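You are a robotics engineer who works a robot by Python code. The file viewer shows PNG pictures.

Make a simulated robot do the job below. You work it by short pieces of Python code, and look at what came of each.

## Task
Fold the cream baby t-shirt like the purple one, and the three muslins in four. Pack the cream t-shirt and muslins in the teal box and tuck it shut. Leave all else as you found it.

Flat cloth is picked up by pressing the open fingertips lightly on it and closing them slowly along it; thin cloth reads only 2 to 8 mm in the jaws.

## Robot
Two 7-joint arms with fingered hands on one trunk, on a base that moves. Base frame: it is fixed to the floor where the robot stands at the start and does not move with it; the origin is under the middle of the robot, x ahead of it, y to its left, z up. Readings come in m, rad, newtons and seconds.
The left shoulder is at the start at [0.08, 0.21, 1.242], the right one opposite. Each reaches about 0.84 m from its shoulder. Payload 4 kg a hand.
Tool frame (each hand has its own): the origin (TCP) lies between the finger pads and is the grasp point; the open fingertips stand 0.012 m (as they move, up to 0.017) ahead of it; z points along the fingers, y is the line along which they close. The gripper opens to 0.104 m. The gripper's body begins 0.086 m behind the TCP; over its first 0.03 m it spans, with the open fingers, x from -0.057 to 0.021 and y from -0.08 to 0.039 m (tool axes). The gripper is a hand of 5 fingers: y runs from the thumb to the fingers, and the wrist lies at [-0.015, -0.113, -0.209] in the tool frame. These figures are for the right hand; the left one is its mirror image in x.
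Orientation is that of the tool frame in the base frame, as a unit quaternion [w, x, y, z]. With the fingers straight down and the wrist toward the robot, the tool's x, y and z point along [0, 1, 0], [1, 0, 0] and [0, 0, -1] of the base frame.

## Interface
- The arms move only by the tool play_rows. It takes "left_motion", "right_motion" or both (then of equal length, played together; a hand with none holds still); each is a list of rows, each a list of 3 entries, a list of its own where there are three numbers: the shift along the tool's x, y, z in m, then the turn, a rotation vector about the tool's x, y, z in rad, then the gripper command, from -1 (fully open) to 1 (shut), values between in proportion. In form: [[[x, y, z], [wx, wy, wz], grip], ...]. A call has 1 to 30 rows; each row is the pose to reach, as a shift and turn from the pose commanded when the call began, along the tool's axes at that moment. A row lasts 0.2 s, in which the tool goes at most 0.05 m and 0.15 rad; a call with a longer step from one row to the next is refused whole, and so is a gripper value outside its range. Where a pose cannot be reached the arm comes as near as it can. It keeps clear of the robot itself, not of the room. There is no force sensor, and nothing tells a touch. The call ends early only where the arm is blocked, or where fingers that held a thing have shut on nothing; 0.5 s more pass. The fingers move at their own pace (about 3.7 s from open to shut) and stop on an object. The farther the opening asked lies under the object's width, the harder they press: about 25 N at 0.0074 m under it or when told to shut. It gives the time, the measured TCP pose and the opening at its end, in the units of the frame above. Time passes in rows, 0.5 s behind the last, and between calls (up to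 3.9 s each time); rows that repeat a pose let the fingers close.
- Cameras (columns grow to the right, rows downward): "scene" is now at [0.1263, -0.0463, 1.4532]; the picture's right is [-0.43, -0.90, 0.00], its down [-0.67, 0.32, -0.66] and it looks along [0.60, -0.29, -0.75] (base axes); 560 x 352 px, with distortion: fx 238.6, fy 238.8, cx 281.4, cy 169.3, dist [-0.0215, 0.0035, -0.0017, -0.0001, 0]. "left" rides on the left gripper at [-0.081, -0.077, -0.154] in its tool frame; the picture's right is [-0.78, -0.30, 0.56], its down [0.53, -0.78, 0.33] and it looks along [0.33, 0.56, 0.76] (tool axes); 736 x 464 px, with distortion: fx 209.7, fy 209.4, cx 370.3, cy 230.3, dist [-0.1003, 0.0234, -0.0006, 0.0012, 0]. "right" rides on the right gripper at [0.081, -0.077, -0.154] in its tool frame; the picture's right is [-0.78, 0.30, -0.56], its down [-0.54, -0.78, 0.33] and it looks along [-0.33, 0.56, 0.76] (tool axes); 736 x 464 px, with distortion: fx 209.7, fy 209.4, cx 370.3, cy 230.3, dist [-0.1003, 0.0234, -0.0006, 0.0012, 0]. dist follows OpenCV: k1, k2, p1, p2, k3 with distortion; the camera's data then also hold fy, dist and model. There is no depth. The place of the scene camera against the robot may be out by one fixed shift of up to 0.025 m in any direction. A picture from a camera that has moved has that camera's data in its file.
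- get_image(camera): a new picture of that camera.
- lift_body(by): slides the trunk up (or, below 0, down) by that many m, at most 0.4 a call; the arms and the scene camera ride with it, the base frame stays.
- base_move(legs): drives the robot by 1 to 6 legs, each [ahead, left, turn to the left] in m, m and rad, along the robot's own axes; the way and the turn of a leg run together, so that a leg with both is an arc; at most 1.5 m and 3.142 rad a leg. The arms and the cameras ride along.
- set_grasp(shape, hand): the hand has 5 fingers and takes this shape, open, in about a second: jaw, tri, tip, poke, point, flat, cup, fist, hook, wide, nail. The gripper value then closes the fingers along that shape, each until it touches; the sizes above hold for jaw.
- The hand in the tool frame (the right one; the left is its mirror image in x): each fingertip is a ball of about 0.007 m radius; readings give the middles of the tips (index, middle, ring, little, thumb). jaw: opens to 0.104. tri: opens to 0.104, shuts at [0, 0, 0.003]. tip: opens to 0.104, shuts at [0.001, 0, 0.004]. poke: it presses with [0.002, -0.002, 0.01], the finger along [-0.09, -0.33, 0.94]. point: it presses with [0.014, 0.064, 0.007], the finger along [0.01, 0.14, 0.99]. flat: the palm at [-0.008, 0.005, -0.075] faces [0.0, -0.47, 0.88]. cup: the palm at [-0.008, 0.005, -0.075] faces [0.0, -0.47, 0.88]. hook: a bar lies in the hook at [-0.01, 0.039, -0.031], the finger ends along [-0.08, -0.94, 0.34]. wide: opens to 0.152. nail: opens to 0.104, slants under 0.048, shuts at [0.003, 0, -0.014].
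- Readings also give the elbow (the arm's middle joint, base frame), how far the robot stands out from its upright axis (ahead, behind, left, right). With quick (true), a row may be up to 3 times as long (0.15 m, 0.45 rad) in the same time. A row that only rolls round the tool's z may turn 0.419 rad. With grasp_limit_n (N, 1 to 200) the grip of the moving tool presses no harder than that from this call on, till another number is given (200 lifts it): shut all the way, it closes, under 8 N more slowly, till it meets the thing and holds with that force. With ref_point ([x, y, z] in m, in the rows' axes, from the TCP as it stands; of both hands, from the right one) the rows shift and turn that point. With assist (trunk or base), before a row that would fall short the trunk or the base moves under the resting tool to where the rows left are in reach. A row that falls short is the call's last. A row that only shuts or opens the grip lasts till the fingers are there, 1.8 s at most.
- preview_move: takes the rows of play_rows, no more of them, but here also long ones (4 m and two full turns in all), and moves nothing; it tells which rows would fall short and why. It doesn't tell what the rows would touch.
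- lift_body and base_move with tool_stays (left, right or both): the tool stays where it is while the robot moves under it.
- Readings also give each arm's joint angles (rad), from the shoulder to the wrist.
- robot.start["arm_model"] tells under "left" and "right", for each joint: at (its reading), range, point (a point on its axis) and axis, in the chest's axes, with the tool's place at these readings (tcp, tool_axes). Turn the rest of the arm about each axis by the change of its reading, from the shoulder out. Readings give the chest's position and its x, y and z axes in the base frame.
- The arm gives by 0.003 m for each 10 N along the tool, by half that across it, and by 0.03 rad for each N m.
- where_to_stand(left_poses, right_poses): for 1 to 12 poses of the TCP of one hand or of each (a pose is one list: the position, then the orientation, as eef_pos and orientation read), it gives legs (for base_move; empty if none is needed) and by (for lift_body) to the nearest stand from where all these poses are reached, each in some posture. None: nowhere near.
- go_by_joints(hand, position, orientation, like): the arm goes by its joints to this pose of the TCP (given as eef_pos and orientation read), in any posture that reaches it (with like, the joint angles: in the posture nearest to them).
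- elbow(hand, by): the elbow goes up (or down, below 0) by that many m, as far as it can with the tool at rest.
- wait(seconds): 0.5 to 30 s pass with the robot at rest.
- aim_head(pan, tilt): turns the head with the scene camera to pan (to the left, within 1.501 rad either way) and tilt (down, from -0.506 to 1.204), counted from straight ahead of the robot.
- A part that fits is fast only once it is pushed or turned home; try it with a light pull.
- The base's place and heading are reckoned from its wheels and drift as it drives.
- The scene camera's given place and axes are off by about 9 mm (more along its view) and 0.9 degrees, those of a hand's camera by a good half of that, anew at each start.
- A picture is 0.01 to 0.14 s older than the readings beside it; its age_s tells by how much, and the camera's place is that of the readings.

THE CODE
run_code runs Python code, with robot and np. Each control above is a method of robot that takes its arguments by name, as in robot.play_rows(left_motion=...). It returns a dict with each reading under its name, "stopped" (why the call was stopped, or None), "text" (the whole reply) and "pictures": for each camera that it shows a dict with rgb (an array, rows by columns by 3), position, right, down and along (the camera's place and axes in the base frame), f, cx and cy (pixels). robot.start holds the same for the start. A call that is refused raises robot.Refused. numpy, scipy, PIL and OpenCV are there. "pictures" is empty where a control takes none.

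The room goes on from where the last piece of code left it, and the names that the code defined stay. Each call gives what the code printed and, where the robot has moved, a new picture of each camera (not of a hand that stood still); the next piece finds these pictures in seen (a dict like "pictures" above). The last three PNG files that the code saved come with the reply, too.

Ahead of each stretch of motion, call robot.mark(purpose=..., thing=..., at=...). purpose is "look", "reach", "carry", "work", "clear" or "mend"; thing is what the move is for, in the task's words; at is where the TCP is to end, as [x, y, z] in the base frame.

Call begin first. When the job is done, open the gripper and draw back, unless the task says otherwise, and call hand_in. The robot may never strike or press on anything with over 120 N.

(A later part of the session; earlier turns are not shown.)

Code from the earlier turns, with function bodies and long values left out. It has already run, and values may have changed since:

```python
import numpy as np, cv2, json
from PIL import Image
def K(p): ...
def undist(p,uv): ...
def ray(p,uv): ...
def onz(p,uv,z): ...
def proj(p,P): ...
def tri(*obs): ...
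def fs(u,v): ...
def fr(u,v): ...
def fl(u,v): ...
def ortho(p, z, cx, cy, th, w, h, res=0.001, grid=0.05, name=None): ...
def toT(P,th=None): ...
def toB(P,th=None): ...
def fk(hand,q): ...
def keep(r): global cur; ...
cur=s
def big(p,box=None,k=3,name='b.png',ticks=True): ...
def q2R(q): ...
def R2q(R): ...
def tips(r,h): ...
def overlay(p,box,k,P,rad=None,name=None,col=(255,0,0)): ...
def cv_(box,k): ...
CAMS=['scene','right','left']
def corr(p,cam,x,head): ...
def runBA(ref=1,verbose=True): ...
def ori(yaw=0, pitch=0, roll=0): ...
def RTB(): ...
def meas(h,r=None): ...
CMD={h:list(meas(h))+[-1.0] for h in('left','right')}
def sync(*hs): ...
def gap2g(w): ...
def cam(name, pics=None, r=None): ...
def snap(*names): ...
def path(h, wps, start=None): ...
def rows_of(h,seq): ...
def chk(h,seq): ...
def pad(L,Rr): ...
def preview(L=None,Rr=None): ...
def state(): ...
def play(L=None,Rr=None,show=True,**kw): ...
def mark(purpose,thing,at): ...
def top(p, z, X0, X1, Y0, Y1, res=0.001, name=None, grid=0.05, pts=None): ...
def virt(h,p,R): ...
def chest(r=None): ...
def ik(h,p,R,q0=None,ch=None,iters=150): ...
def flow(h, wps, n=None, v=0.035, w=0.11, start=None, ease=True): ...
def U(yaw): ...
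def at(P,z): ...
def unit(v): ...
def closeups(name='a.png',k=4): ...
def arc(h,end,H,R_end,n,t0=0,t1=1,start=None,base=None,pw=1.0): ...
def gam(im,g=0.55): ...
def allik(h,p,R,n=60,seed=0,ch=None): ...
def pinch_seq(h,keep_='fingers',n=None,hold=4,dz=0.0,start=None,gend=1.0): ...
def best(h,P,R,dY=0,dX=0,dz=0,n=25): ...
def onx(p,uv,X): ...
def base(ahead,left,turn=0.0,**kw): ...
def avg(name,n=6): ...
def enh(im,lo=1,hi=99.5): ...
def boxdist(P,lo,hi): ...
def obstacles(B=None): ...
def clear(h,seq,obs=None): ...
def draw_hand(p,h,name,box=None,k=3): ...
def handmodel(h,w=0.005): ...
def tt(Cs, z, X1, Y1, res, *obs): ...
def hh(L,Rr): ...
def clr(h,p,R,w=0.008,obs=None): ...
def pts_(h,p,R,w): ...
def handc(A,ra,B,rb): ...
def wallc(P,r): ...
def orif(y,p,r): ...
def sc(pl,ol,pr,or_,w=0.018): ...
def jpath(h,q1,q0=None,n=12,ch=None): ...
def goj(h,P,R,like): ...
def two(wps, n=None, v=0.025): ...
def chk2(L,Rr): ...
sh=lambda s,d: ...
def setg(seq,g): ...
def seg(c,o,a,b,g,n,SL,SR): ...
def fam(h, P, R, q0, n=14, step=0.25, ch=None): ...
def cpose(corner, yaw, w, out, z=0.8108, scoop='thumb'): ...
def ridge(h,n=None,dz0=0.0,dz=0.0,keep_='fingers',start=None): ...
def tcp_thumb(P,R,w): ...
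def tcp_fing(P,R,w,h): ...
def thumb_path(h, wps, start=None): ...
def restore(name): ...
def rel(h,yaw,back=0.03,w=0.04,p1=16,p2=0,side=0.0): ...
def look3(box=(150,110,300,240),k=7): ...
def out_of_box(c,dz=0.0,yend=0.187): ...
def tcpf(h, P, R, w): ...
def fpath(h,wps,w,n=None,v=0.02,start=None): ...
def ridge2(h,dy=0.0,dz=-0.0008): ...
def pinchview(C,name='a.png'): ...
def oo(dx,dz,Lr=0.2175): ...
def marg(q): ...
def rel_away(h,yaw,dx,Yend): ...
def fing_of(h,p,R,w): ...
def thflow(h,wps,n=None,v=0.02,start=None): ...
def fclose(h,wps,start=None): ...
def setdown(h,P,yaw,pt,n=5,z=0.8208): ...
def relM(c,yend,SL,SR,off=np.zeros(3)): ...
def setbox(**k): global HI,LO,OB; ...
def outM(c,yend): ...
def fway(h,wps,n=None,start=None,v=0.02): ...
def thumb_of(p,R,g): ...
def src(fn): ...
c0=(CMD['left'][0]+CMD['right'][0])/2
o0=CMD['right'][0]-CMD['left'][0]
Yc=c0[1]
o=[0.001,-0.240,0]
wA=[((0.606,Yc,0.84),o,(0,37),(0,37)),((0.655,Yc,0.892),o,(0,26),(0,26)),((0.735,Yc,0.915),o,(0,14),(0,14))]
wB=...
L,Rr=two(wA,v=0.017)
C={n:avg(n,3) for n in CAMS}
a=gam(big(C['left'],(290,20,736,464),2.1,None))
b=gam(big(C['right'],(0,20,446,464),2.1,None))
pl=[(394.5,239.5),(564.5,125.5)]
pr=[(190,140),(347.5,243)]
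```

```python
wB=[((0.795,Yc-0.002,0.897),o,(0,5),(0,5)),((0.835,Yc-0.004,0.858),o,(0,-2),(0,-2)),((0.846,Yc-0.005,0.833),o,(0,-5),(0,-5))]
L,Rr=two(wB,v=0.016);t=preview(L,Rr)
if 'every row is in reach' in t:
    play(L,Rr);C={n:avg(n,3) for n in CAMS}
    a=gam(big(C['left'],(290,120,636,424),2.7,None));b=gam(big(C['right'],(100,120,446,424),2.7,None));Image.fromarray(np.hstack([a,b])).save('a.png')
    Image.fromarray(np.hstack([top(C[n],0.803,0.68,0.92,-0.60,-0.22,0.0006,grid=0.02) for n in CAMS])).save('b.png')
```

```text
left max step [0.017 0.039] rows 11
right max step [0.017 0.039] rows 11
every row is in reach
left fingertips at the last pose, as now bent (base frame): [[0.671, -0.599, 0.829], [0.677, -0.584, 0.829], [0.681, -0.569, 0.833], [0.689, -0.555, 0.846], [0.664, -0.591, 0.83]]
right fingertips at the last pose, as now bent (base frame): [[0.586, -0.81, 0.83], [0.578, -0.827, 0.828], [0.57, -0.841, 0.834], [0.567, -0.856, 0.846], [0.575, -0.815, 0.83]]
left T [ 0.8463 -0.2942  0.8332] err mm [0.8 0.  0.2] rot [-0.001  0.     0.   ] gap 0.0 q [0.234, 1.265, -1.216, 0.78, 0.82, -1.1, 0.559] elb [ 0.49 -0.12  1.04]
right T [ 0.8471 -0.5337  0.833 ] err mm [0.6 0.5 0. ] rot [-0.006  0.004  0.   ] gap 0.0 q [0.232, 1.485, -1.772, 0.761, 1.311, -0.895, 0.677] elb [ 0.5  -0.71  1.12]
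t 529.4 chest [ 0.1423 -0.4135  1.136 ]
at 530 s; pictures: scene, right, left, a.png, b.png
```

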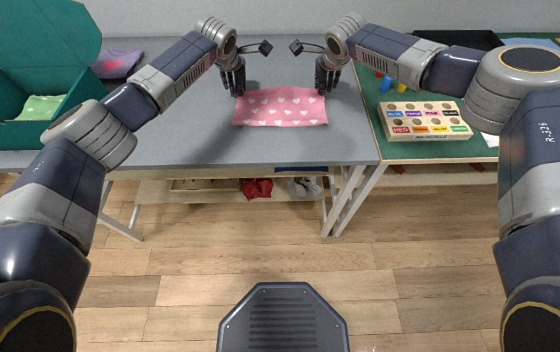

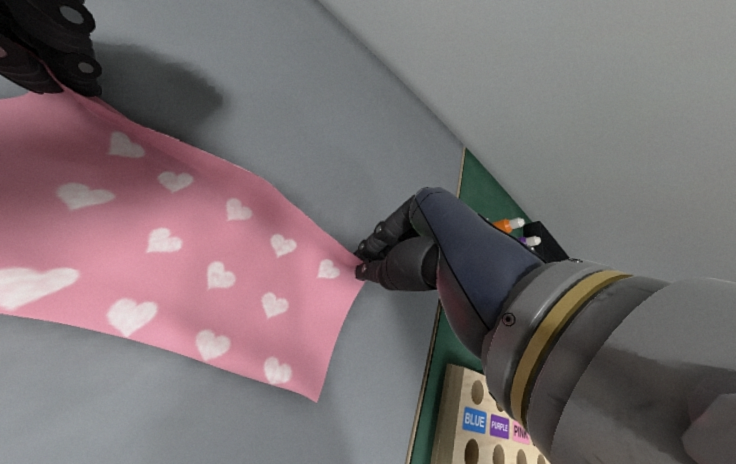

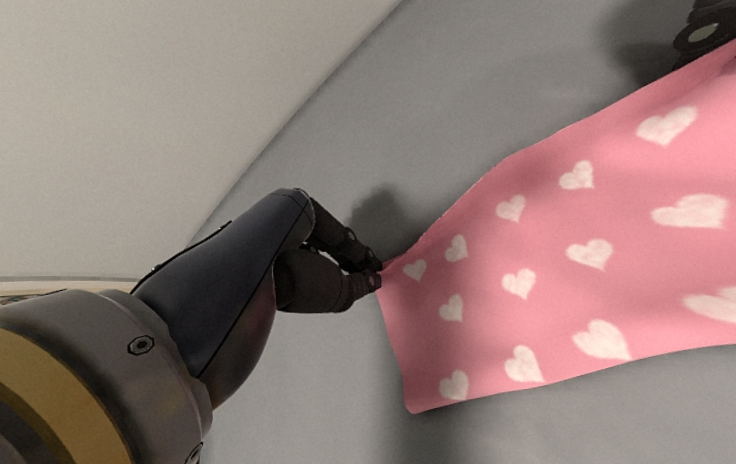

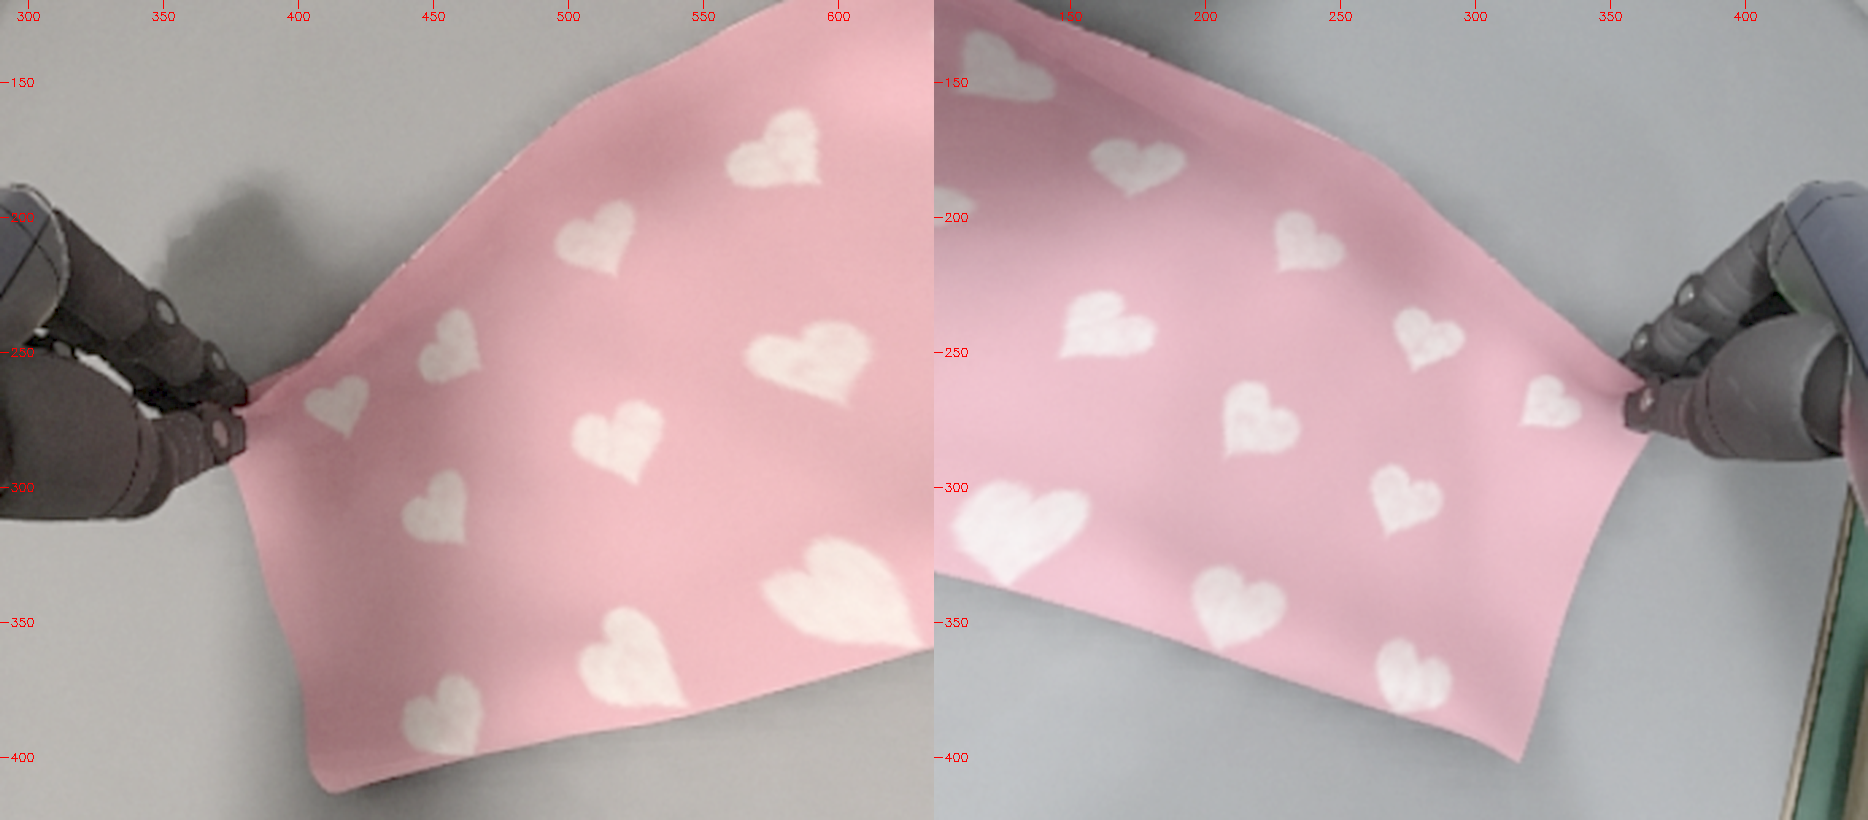

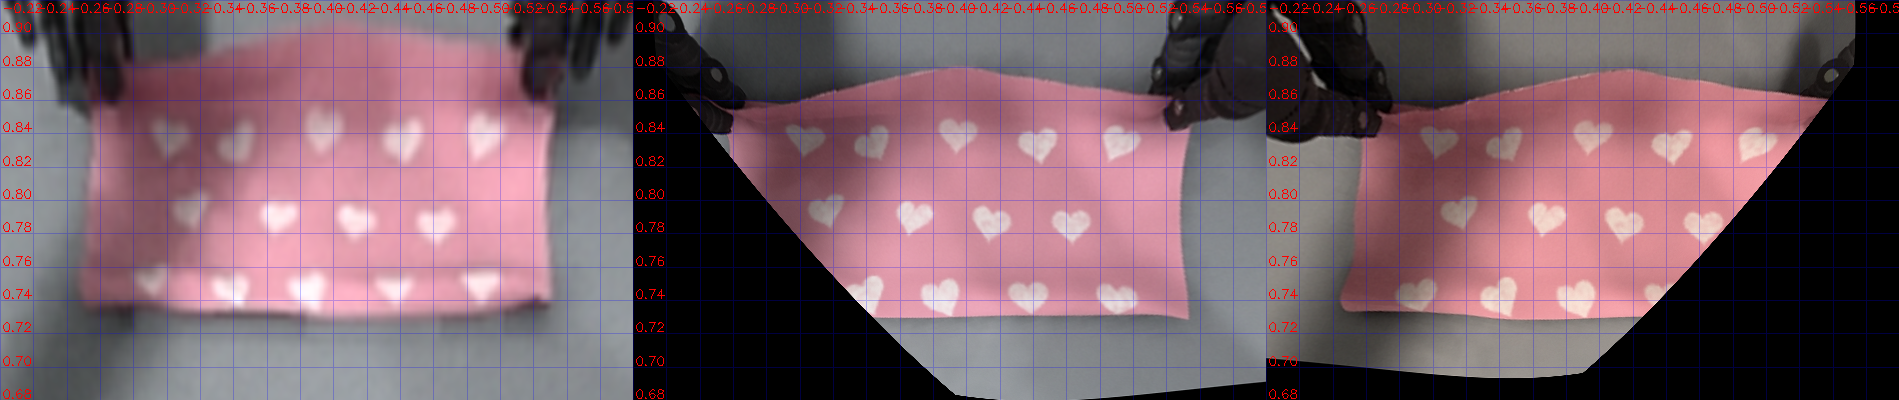

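```python
def relflip(h,P):
    a=flow(h,[(np.array([P[0],P[1],0.8185]),ori(0,-6),None)],n=4);p,R,g=a[-1];u=U(0)
    b=path(h,[(p+u*0.009+[0,0,0.001],None,gap2g(0.022),3),(p+u*0.015+[0,0,0.004],None,gap2g(0.034),2),(None,None,None,1)],a[-1])
    return a+b+flow(h,[(p+u*0.017+[0,0,0.03],None,gap2g(0.04))],n=4,start=b[-1])
L=relflip('left',(0.843,-0.2935));Rr=relflip('right',(0.8435,-0.5355));t=preview(L,Rr)
if 'every row is in reach' in t:
    play(L[:4],Rr[:4],show=False);mark('clear','pink muslin',(0.86,Yc,0.95));play(L[4:],Rr[4:])
    C={n:avg(n,3) for n in CAMS}
    a=gam(big(C['left'],(290,120,636,424),2.7,None));b=gam(big(C['right'],(100,120,446,424),2.7,None));Image.fromarray(np.hstack([a,b])).save('a.png')
    Image.fromarray(np.hstack([top(C[n],0.805,0.68,0.92,-0.60,-0.22,0.0006,grid=0.02) for n in CAMS])).save('b.png')
```

```text
left max step [0.008 0.005] rows 14
right max step [0.008 0.005] rows 14
every row is in reach
left fingertips at the last pose, as now bent (base frame): [[0.686, -0.604, 0.845], [0.69, -0.589, 0.844], [0.695, -0.573, 0.848], [0.703, -0.559, 0.861], [0.678, -0.596, 0.846]]
right fingertips at the last pose, as now bent (base frame): [[0.599, -0.816, 0.845], [0.59, -0.834, 0.843], [0.582, -0.847, 0.85], [0.58, -0.863, 0.861], [0.587, -0.821, 0.846]]
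left T [ 0.8612 -0.2939  0.8494] err mm [ 1.2 -0.4  0.9] rot [ 0.002 -0.001  0.002] gap 0.0397 q [0.173, 1.332, -1.201, 0.649, 0.89, -1.105, 0.487] elb [ 0.5  -0.14  1.06]
right T [ 0.8614 -0.5337  0.8495] err mm [0.9 1.8 1. ] rot [-0.002 -0.006 -0.   ] gap 0.0412 q [0.168, 1.513, -1.759, 0.63, 1.4, -0.935, 0.565] elb [ 0.51 -0.69  1.12]
t 533.7 chest [ 0.1423 -0.4133  1.1344]
at 534 s; pictures: scene, right, left, a.png, b.png
```

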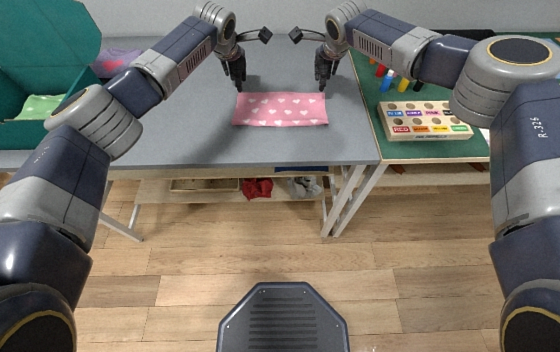

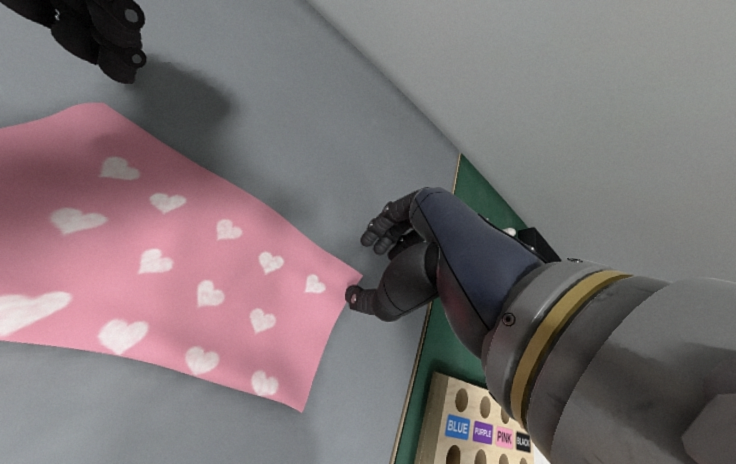

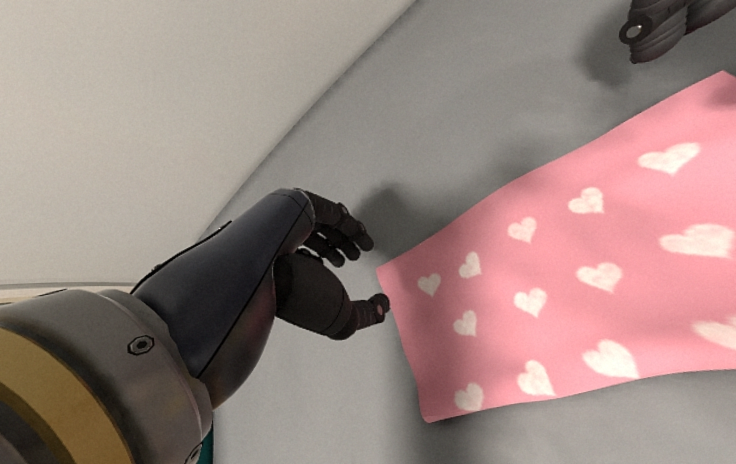

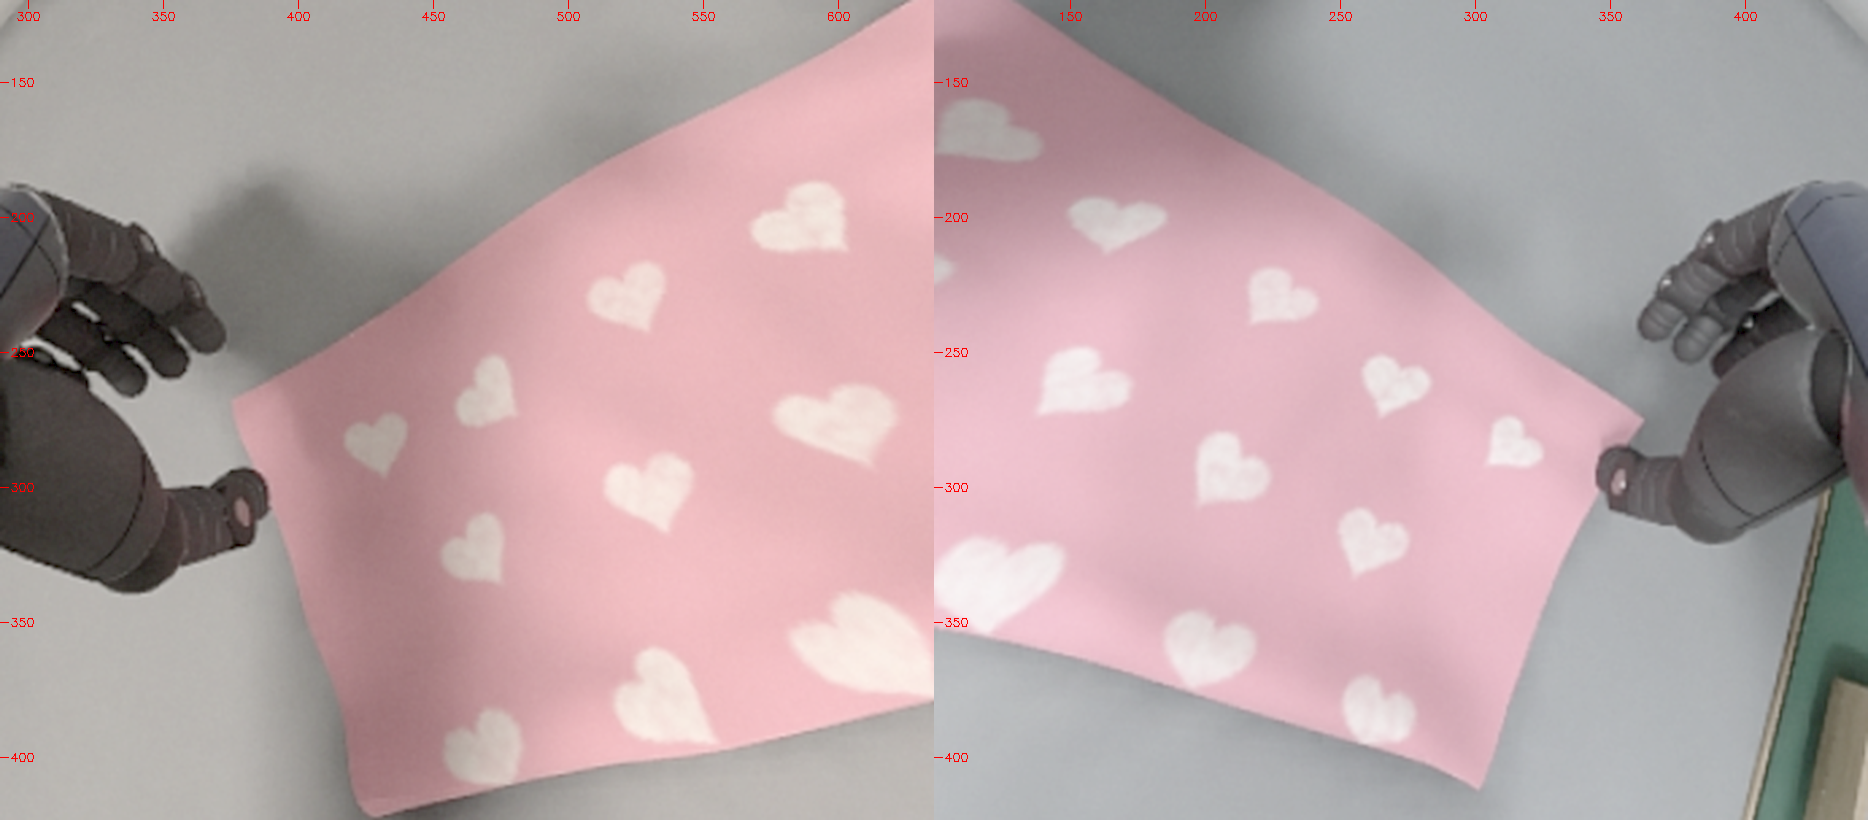

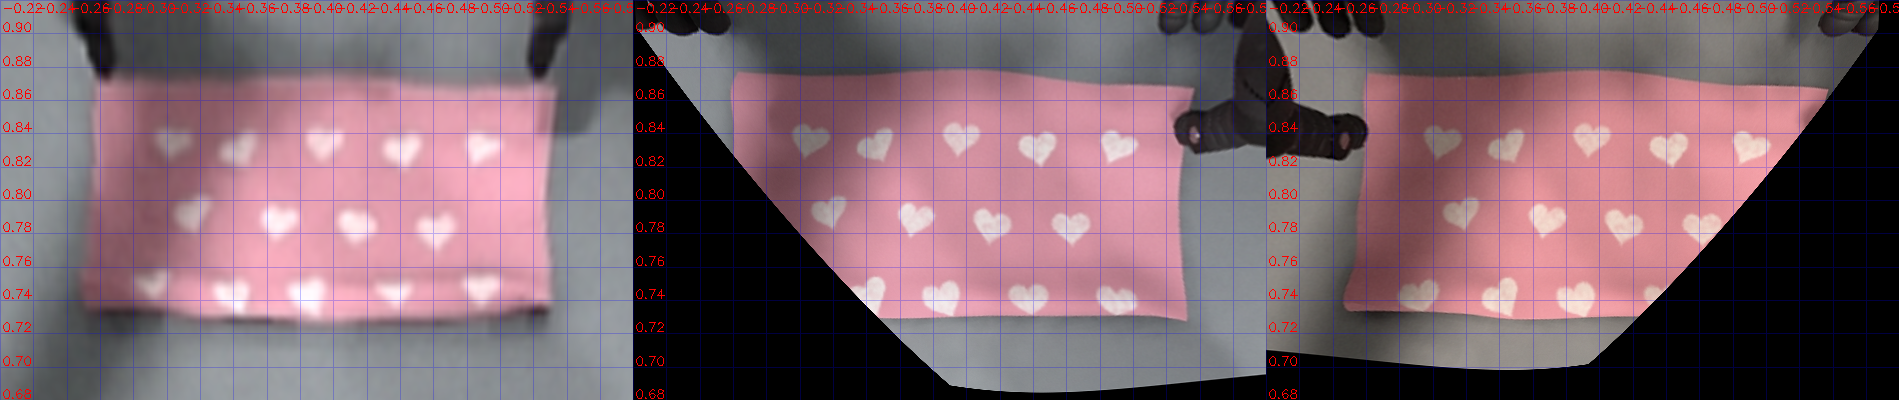

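```python
mark('reach','pink muslin, middle of the strip',(0.797,-0.414,0.81))
r=keep(robot.lift_body(by=0.10));sync();state()
cp,cR=chest()
base(float(0.330-cp[0]),0.0,tool_stays='both')
C={n:avg(n,4) for n in CAMS}
Image.fromarray(np.hstack([top(C[n],0.807,0.68,0.92,-0.60,-0.22,0.0006,grid=0.02) for n in CAMS])).save('b.png')
```

```text
left T [ 0.8614 -0.2936  0.9477] err mm [0. 0. 0.] rot [0. 0. 0.] gap 0.0397 q [0.175, 1.325, -1.206, 0.648, 0.888, -1.094, 0.489] elb [ 0.5  -0.14  1.16]
right T [ 0.8617 -0.5347  0.9483] err mm [0. 0. 0.] rot [0. 0. 0.] gap 0.0412 q [0.169, 1.499, -1.744, 0.627, 1.381, -0.934, 0.564] elb [ 0.51 -0.7   1.22]
t 535.5 chest [ 0.143  -0.4134  1.2381]
left T [ 0.8638 -0.293   0.9485] err mm [0. 0. 0.] rot [0. 0. 0.] gap 0.0397 q [0.637, 1.098, -1.377, 1.669, 0.672, -1.456, 0.918] elb [ 0.61 -0.03  1.1 ]
right T [ 0.8633 -0.5345  0.9495] err mm [0. 0. 0.] rot [0. 0. 0.] gap 0.0412 q [0.583, 1.635, -1.874, 1.66, 1.061, -1.047, 1.281] elb [ 0.64 -0.81  1.26]
t 539.7 chest [ 0.3319 -0.4142  1.2373]
[0.1441, -0.5105, -0.401]
at 540 s; pictures: scene, right, left, b.png
```

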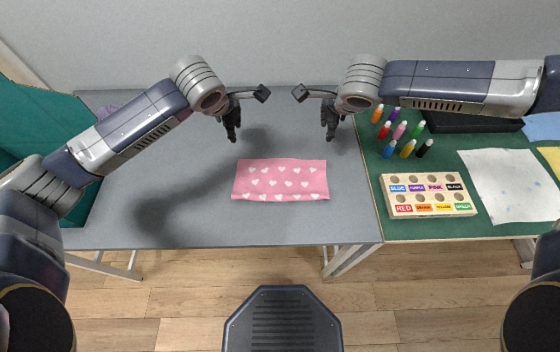

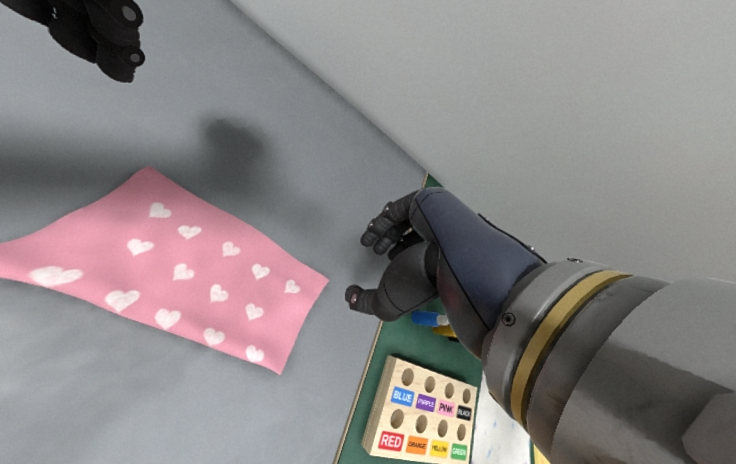

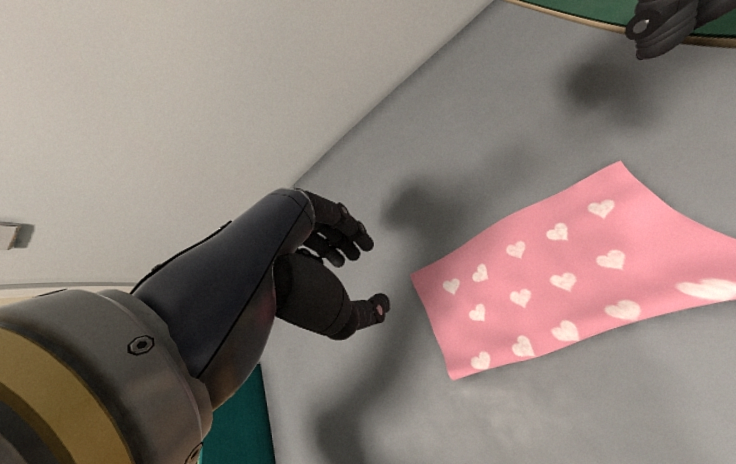

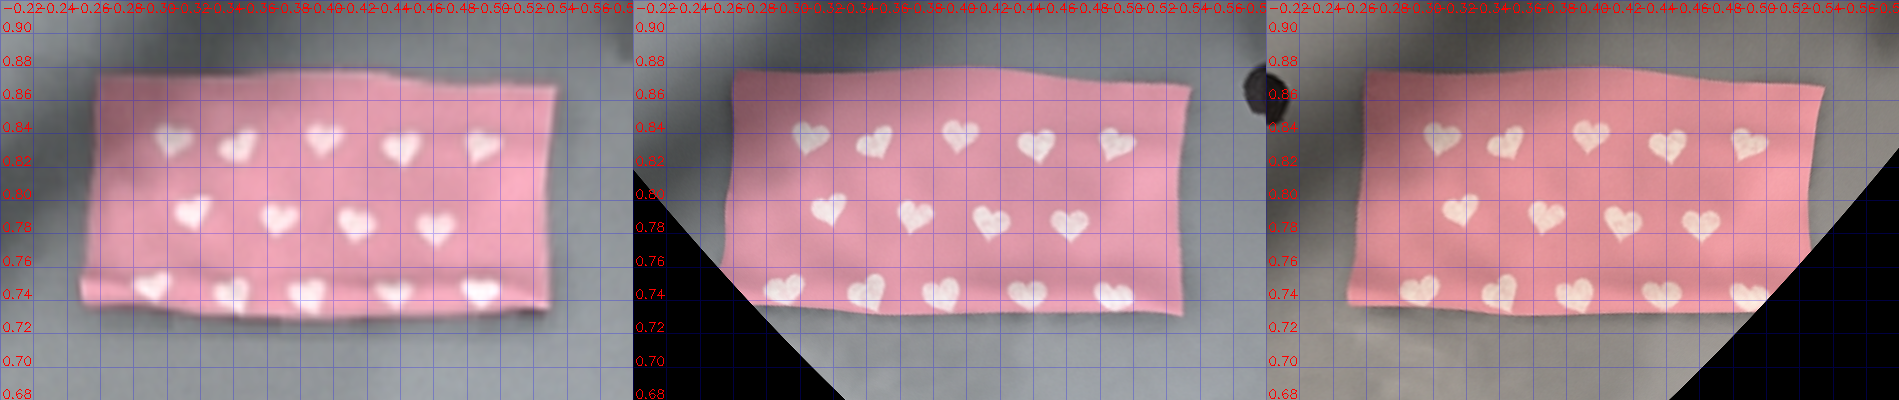

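```python
w2=0.056;g2w=gap2g(w2);yl,yr=-92,87
PL=np.array([0.7485,-0.4105,0.8112]);PR=np.array([0.838,-0.4155,0.8108])
L=flow('left',[(np.array([0.775,-0.328,0.925]),ori(-50,4),g2w),(PL+[-0.005,0.006,0.045],ori(yl,0),None),(PL+[0,0,0.004],None,None)],n=19);L+=path('left',[(PL,None,None,1)],L[-1])
Rr=flow('right',[(np.array([0.862,-0.497,0.925]),ori(48,2),g2w),(PR+[0.005,-0.006,0.045],ori(yr,0),None),(PR+[0,0,0.004],None,None)],n=19);Rr+=path('right',[(PR,None,None,1)],Rr[-1])
t=preview(L,Rr);print(hh(L,Rr),hh(L[-1:],Rr[-1:]))
```

```text
left max step [0.021 0.113] rows 20
right max step [0.02  0.106] rows 20
every row is in reach
left fingertips at the last pose, as now bent (base frame): [[0.52, -0.686, 0.807], [0.535, -0.693, 0.807], [0.551, -0.7, 0.81], [0.562, -0.707, 0.824], [0.547, -0.639, 0.809]]
right fingertips at the last pose, as now bent (base frame): [[0.623, -0.676, 0.807], [0.638, -0.683, 0.807], [0.654, -0.69, 0.811], [0.668, -0.694, 0.823], [0.605, -0.728, 0.808]]
(0.013, 18) (0.013, 0)
at 540 s; pictures: scene
```

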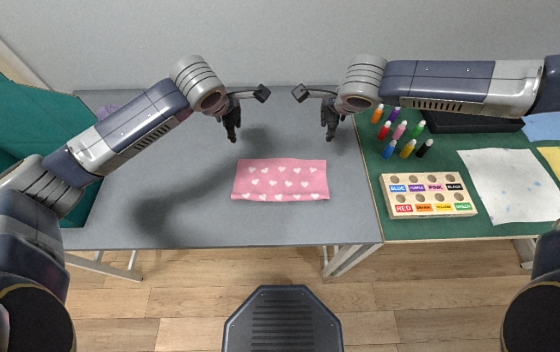

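```python
play(L,Rr);C={n:avg(n,3) for n in CAMS}
print(toT(tips(cur,'left'))[[0,1,4]],toT(tips(cur,'right'))[[0,1,4]])
Image.fromarray(np.hstack([top(C[n],0.806,0.68,0.92,-0.60,-0.22,0.0006,grid=0.02) for n in CAMS])).save('b.png')
a=gam(big(C['left'],(290,150,470,420),3,None));b=gam(big(C['right'],(200,190,440,460),3,None));c=gam(big(C['scene'],(230,150,330,210),9,None));c=np.vstack([c,np.zeros((810-540,900,3),np.uint8)]);Image.fromarray(np.hstack([a,b,c])).save('a.png')
```

```text
left T [ 0.7477 -0.4105  0.8124] err mm [-0.8  0.   1.2] rot [-0.002  0.    -0.002] gap 0.0552 q [0.609, 0.946, -1.693, 1.433, 1.452, -0.922, -0.888] elb [ 0.6  -0.05  1.06]
right T [ 0.8374 -0.4149  0.8123] err mm [-0.6  0.6  1.5] rot [-0.004  0.001  0.005] gap 0.0552 q [0.365, 1.152, -1.752, 1.061, 1.873, -0.801, -1.066] elb [ 0.66 -0.74  1.12]
t 544.1 chest [ 0.3299 -0.4143  1.2381]
[[ 0.7408 -0.4446  0.8082]
 [ 0.7574 -0.4459  0.8087]
 [ 0.7488 -0.3742  0.8093]] [[ 0.8333 -0.3796  0.8082]
 [ 0.85   -0.3816  0.8092]
 [ 0.8363 -0.4511  0.8086]]
at 544 s; pictures: scene, right, left, b.png
```

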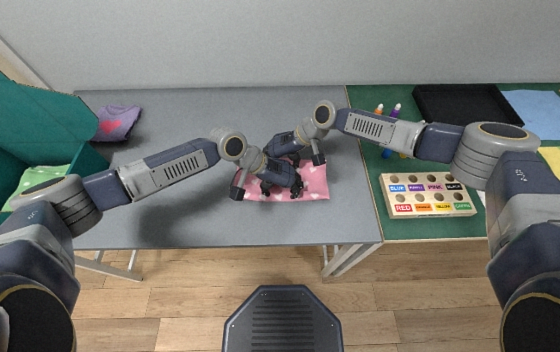

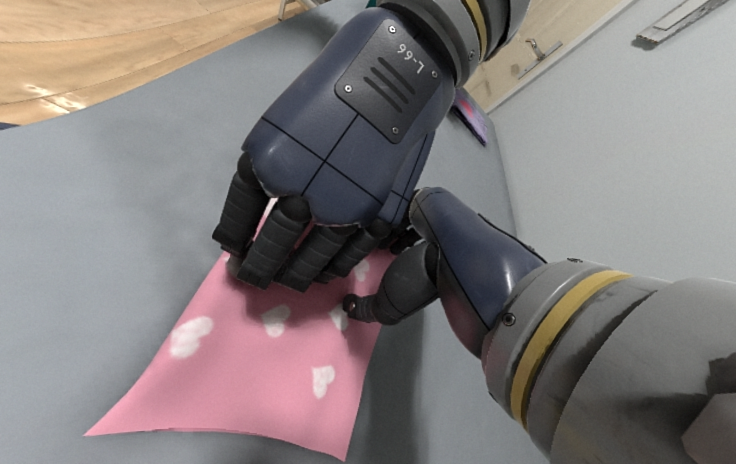

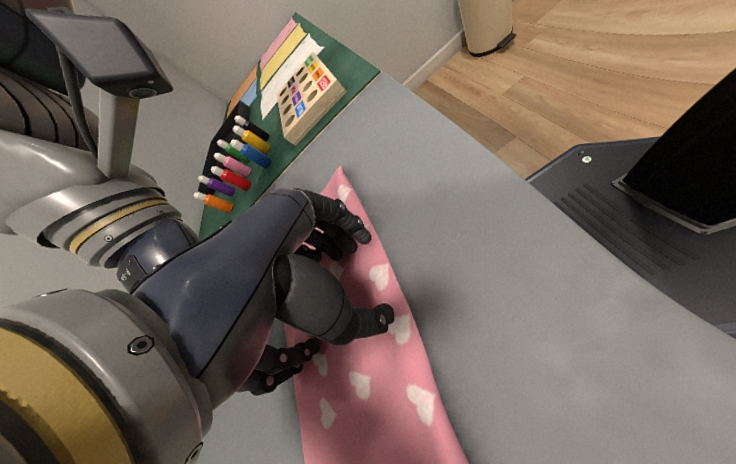

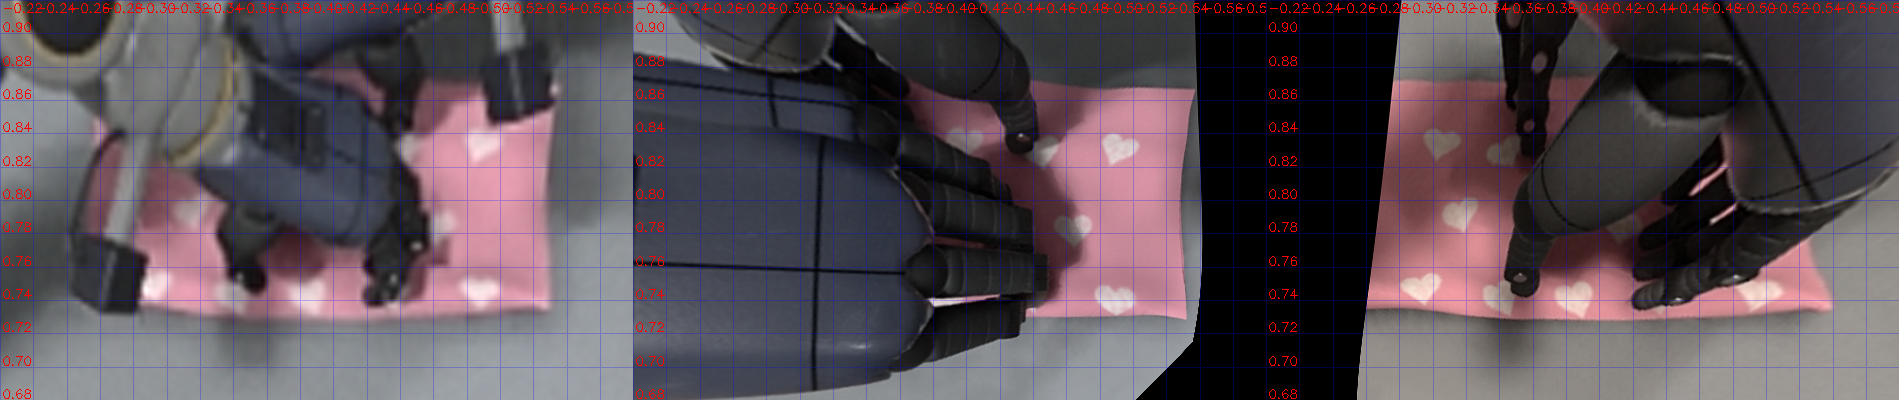

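```python
L=path('left',[(at(PL,0.8100),ori(yl,0.4),None,1),(None,None,gap2g(0.028),7)]);Rr=path('right',[(at(PR,0.8098),ori(yr,0.4),None,1),(None,None,gap2g(0.028),7)])
mark('work','fold the pink muslin in four',PL);play(L,Rr,grasp_limit_n=10);C={n:avg(n,3) for n in CAMS}
a=gam(big(C['left'],(290,150,470,420),3,None));b=gam(big(C['right'],(200,190,440,460),3,None));c=gam(big(C['scene'],(230,150,330,210),9,None));c=np.vstack([c,np.zeros((810-540,900,3),np.uint8)]);Image.fromarray(np.hstack([a,b,c])).save('a.png')
Image.fromarray(np.hstack([top(C[n],0.806,0.68,0.92,-0.60,-0.22,0.0006,grid=0.02) for n in CAMS])).save('b.png')
```

```text
left T [ 0.7476 -0.4108  0.8118] err mm [-0.9 -0.3  1.8] rot [ 0.001 -0.001 -0.002] gap 0.0236 q [0.611, 0.941, -1.691, 1.431, 1.454, -0.918, -0.895] elb [ 0.6  -0.05  1.06]
right T [ 0.8373 -0.4145  0.8118] err mm [-0.7  1.   2. ] rot [-0.001  0.002  0.003] gap 0.0229 q [0.367, 1.148, -1.751, 1.059, 1.876, -0.803, -1.073] elb [ 0.65 -0.74  1.12]
t 548.1 chest [ 0.33   -0.4143  1.238 ]
at 548 s; pictures: scene, right, left, b.png
```

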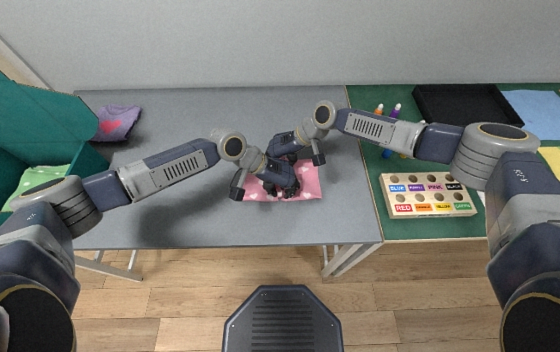

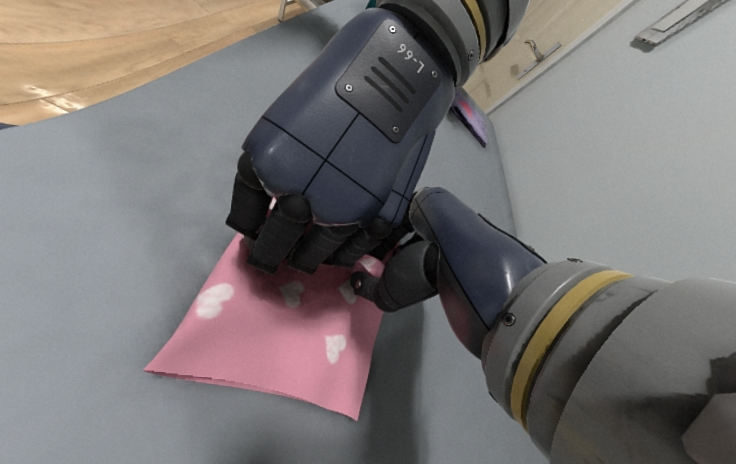

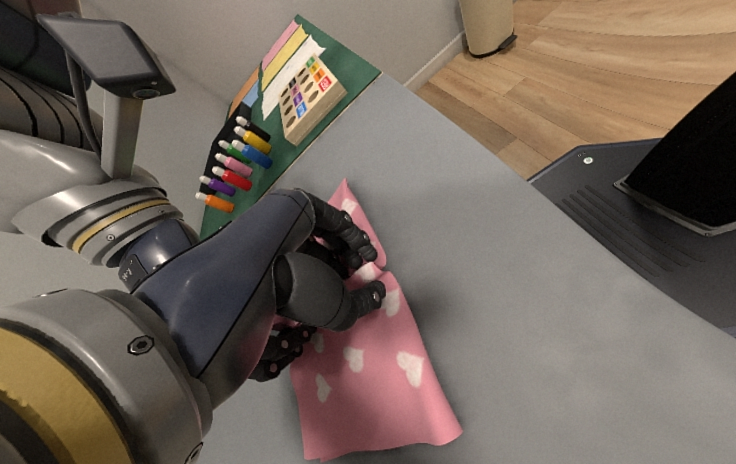

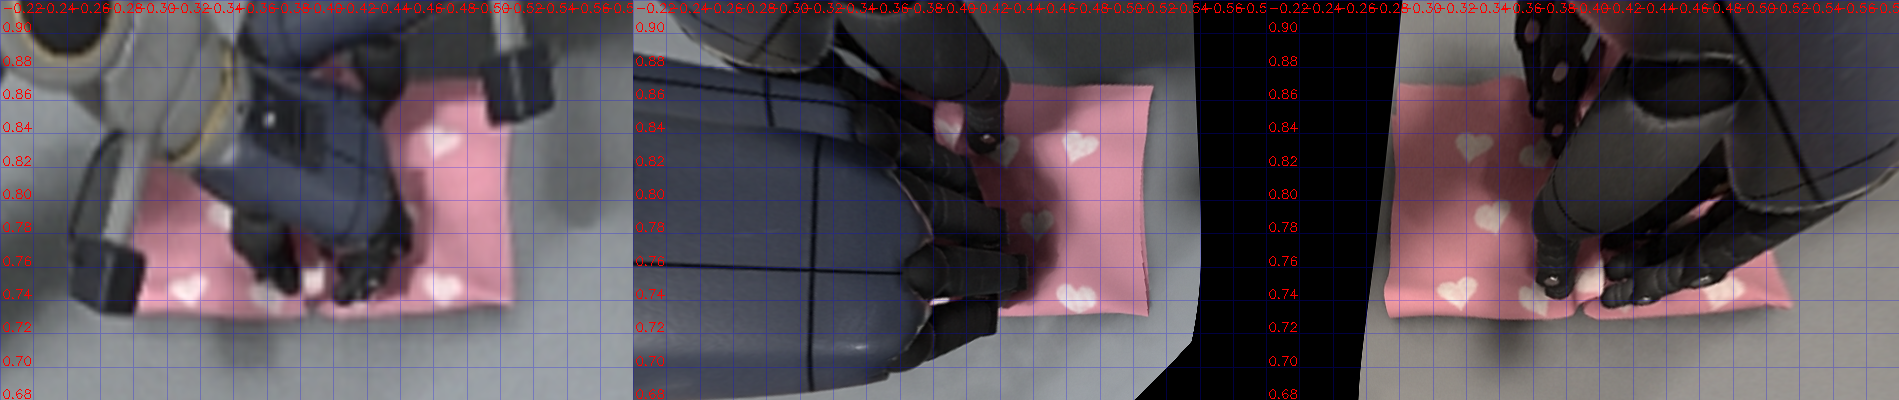

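```python
L=ridge('left',keep_='mid',dz=0.0003,n=5);Rr=ridge('right',keep_='mid',dz=0.0003,n=5)
play(L,Rr,grasp_limit_n=9);C={n:avg(n,3) for n in CAMS}
a=gam(big(C['left'],(290,150,470,420),3,None));b=gam(big(C['right'],(130,190,440,460),3,None));Image.fromarray(np.hstack([a,b])).save('c.png')
Image.fromarray(np.hstack([top(C[n],0.806,0.68,0.92,-0.60,-0.22,0.0006,grid=0.02) for n in CAMS])).save('b.png')
```

```text
left T [ 0.7479 -0.4108  0.8121] err mm [-0.6 -0.3  1.8] rot [-0.001  0.002 -0.002] gap 0.013 q [0.611, 0.942, -1.691, 1.431, 1.454, -0.918, -0.895] elb [ 0.6  -0.05  1.06]
right T [ 0.8372 -0.4148  0.8119] err mm [-0.8  0.7  1.8] rot [-0.001  0.002  0.003] gap 0.0121 q [0.367, 1.15, -1.751, 1.059, 1.876, -0.803, -1.072] elb [ 0.65 -0.74  1.12]
t 551.0 chest [ 0.3299 -0.4144  1.238 ]
at 551 s; pictures: scene, right, left, c.png, b.png
```

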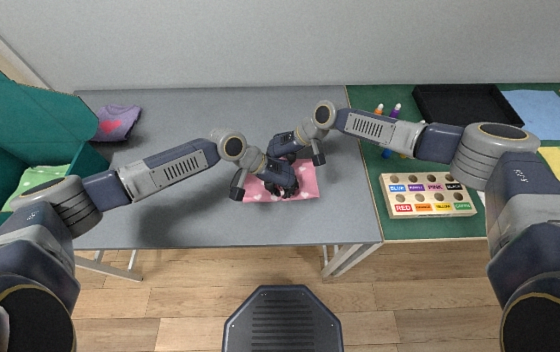

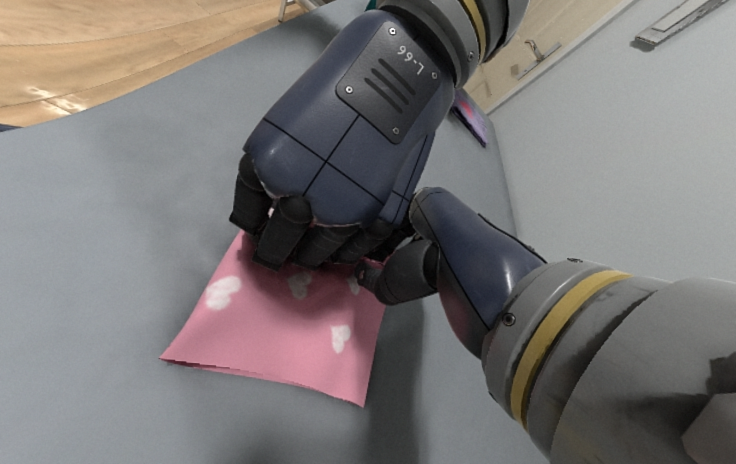

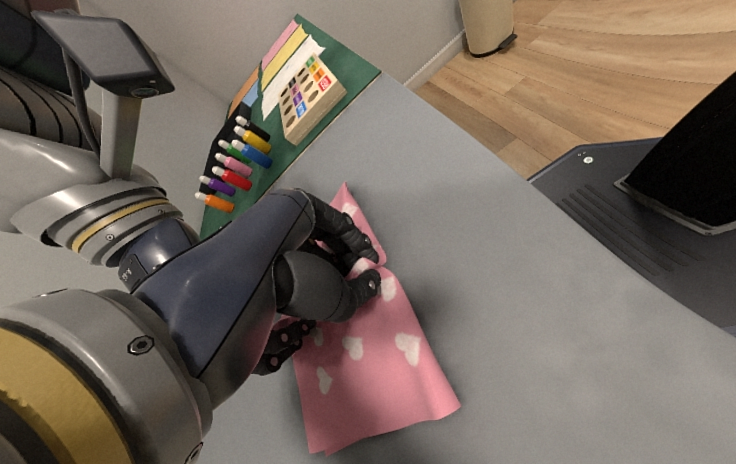

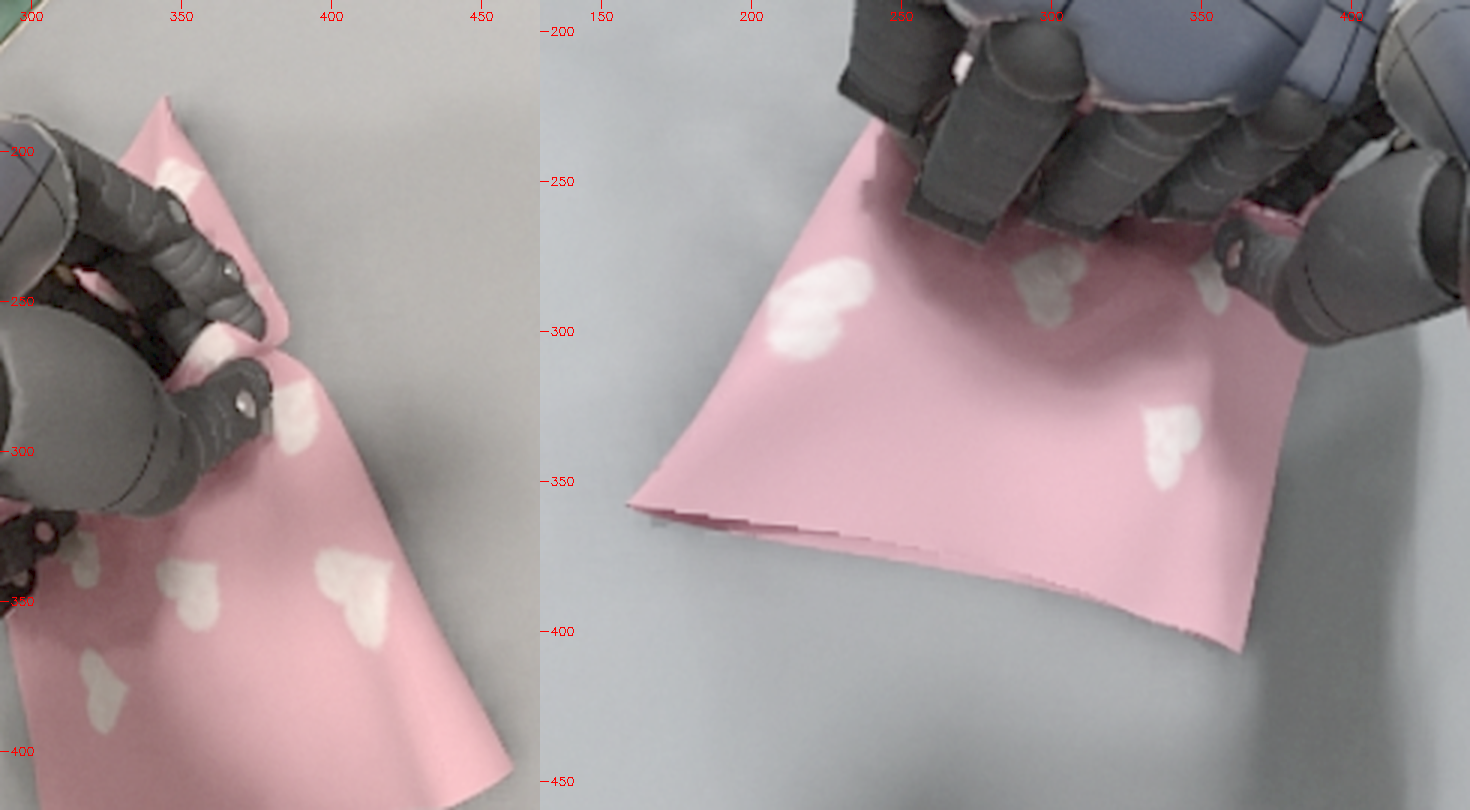

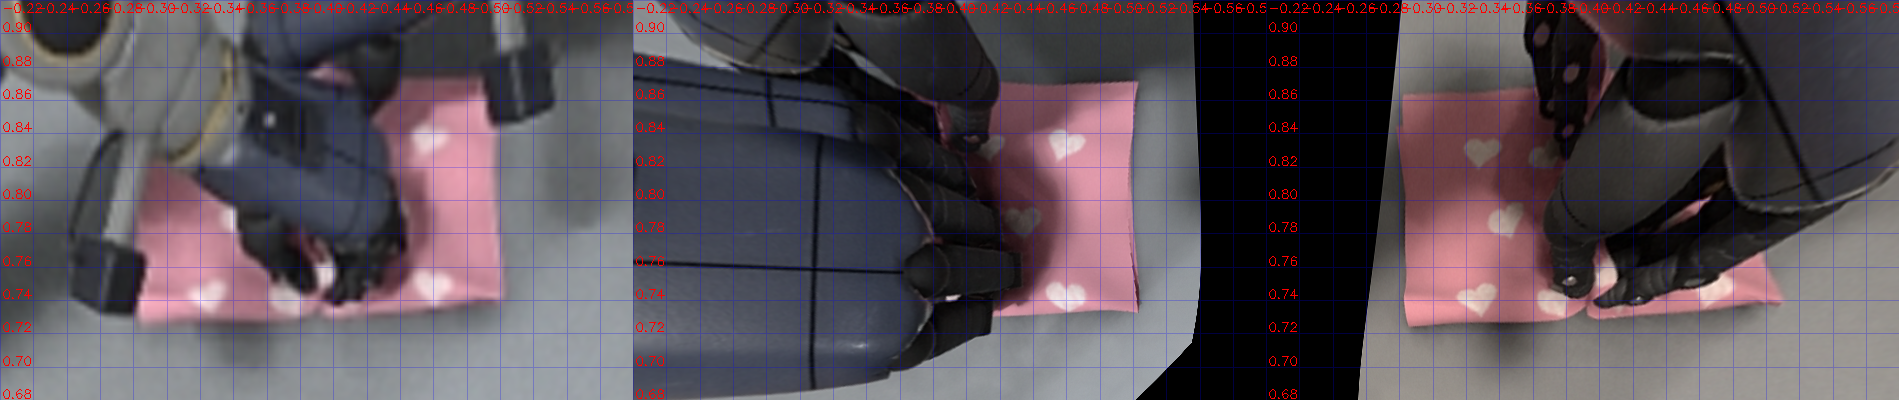

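```python
c0=(CMD['left'][0]+CMD['right'][0])/2
L,Rr=two([(c0+[0,0,0.07],[0.0905,-0.003,0],(-90,2),(89,-1)),(c0+[-0.03,0.015,0.175],[0.092,0.0,0],(-85,9),(91,-5))],v=0.018)
t=preview(L,Rr);print(hh(L,Rr))
if 'every row is in reach' in t and hh(L,Rr)[0]>0.006:
    play(L,Rr)
    C={n:avg(n,3) for n in CAMS}
    a=gam(big(C['left'],(270,200,520,400),3.5,None));b=gam(big(C['right'],(170,200,470,400),3.5,None));Image.fromarray(np.hstack([a,b])).save('b.png')
    big(C['scene'],(230,130,330,220),9,'a.png')
```

```text
left max step [0.018 0.025] rows 12
right max step [0.018 0.013] rows 12
every row is in reach
left fingertips at the last pose, as now bent (base frame): [[0.503, -0.649, 0.984], [0.518, -0.657, 0.985], [0.536, -0.657, 0.987], [0.55, -0.662, 0.999], [0.513, -0.635, 0.984]]
right fingertips at the last pose, as now bent (base frame): [[0.595, -0.664, 0.981], [0.611, -0.669, 0.981], [0.626, -0.678, 0.984], [0.64, -0.68, 0.996], [0.594, -0.681, 0.985]]
(0.014, 2)
left T [ 0.7164 -0.3976  0.9855] err mm [-0.9  0.4  0.3] rot [ 0.002 -0.005 -0.001] gap 0.013 q [0.824, 1.134, -1.497, 1.895, 1.552, -1.058, -0.524] elb [0.58 0.01 1.11]
right T [ 0.8085 -0.3981  0.9853] err mm [-0.8 -0.1  0.1] rot [-0.002  0.     0.002] gap 0.0105 q [0.375, 1.566, -1.679, 1.381, 1.939, -1.011, -0.709] elb [ 0.68 -0.76  1.24]
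t 554.5 chest [ 0.3308 -0.4141  1.2368]
at 555 s; pictures: scene, right, left, b.png, a.png
```

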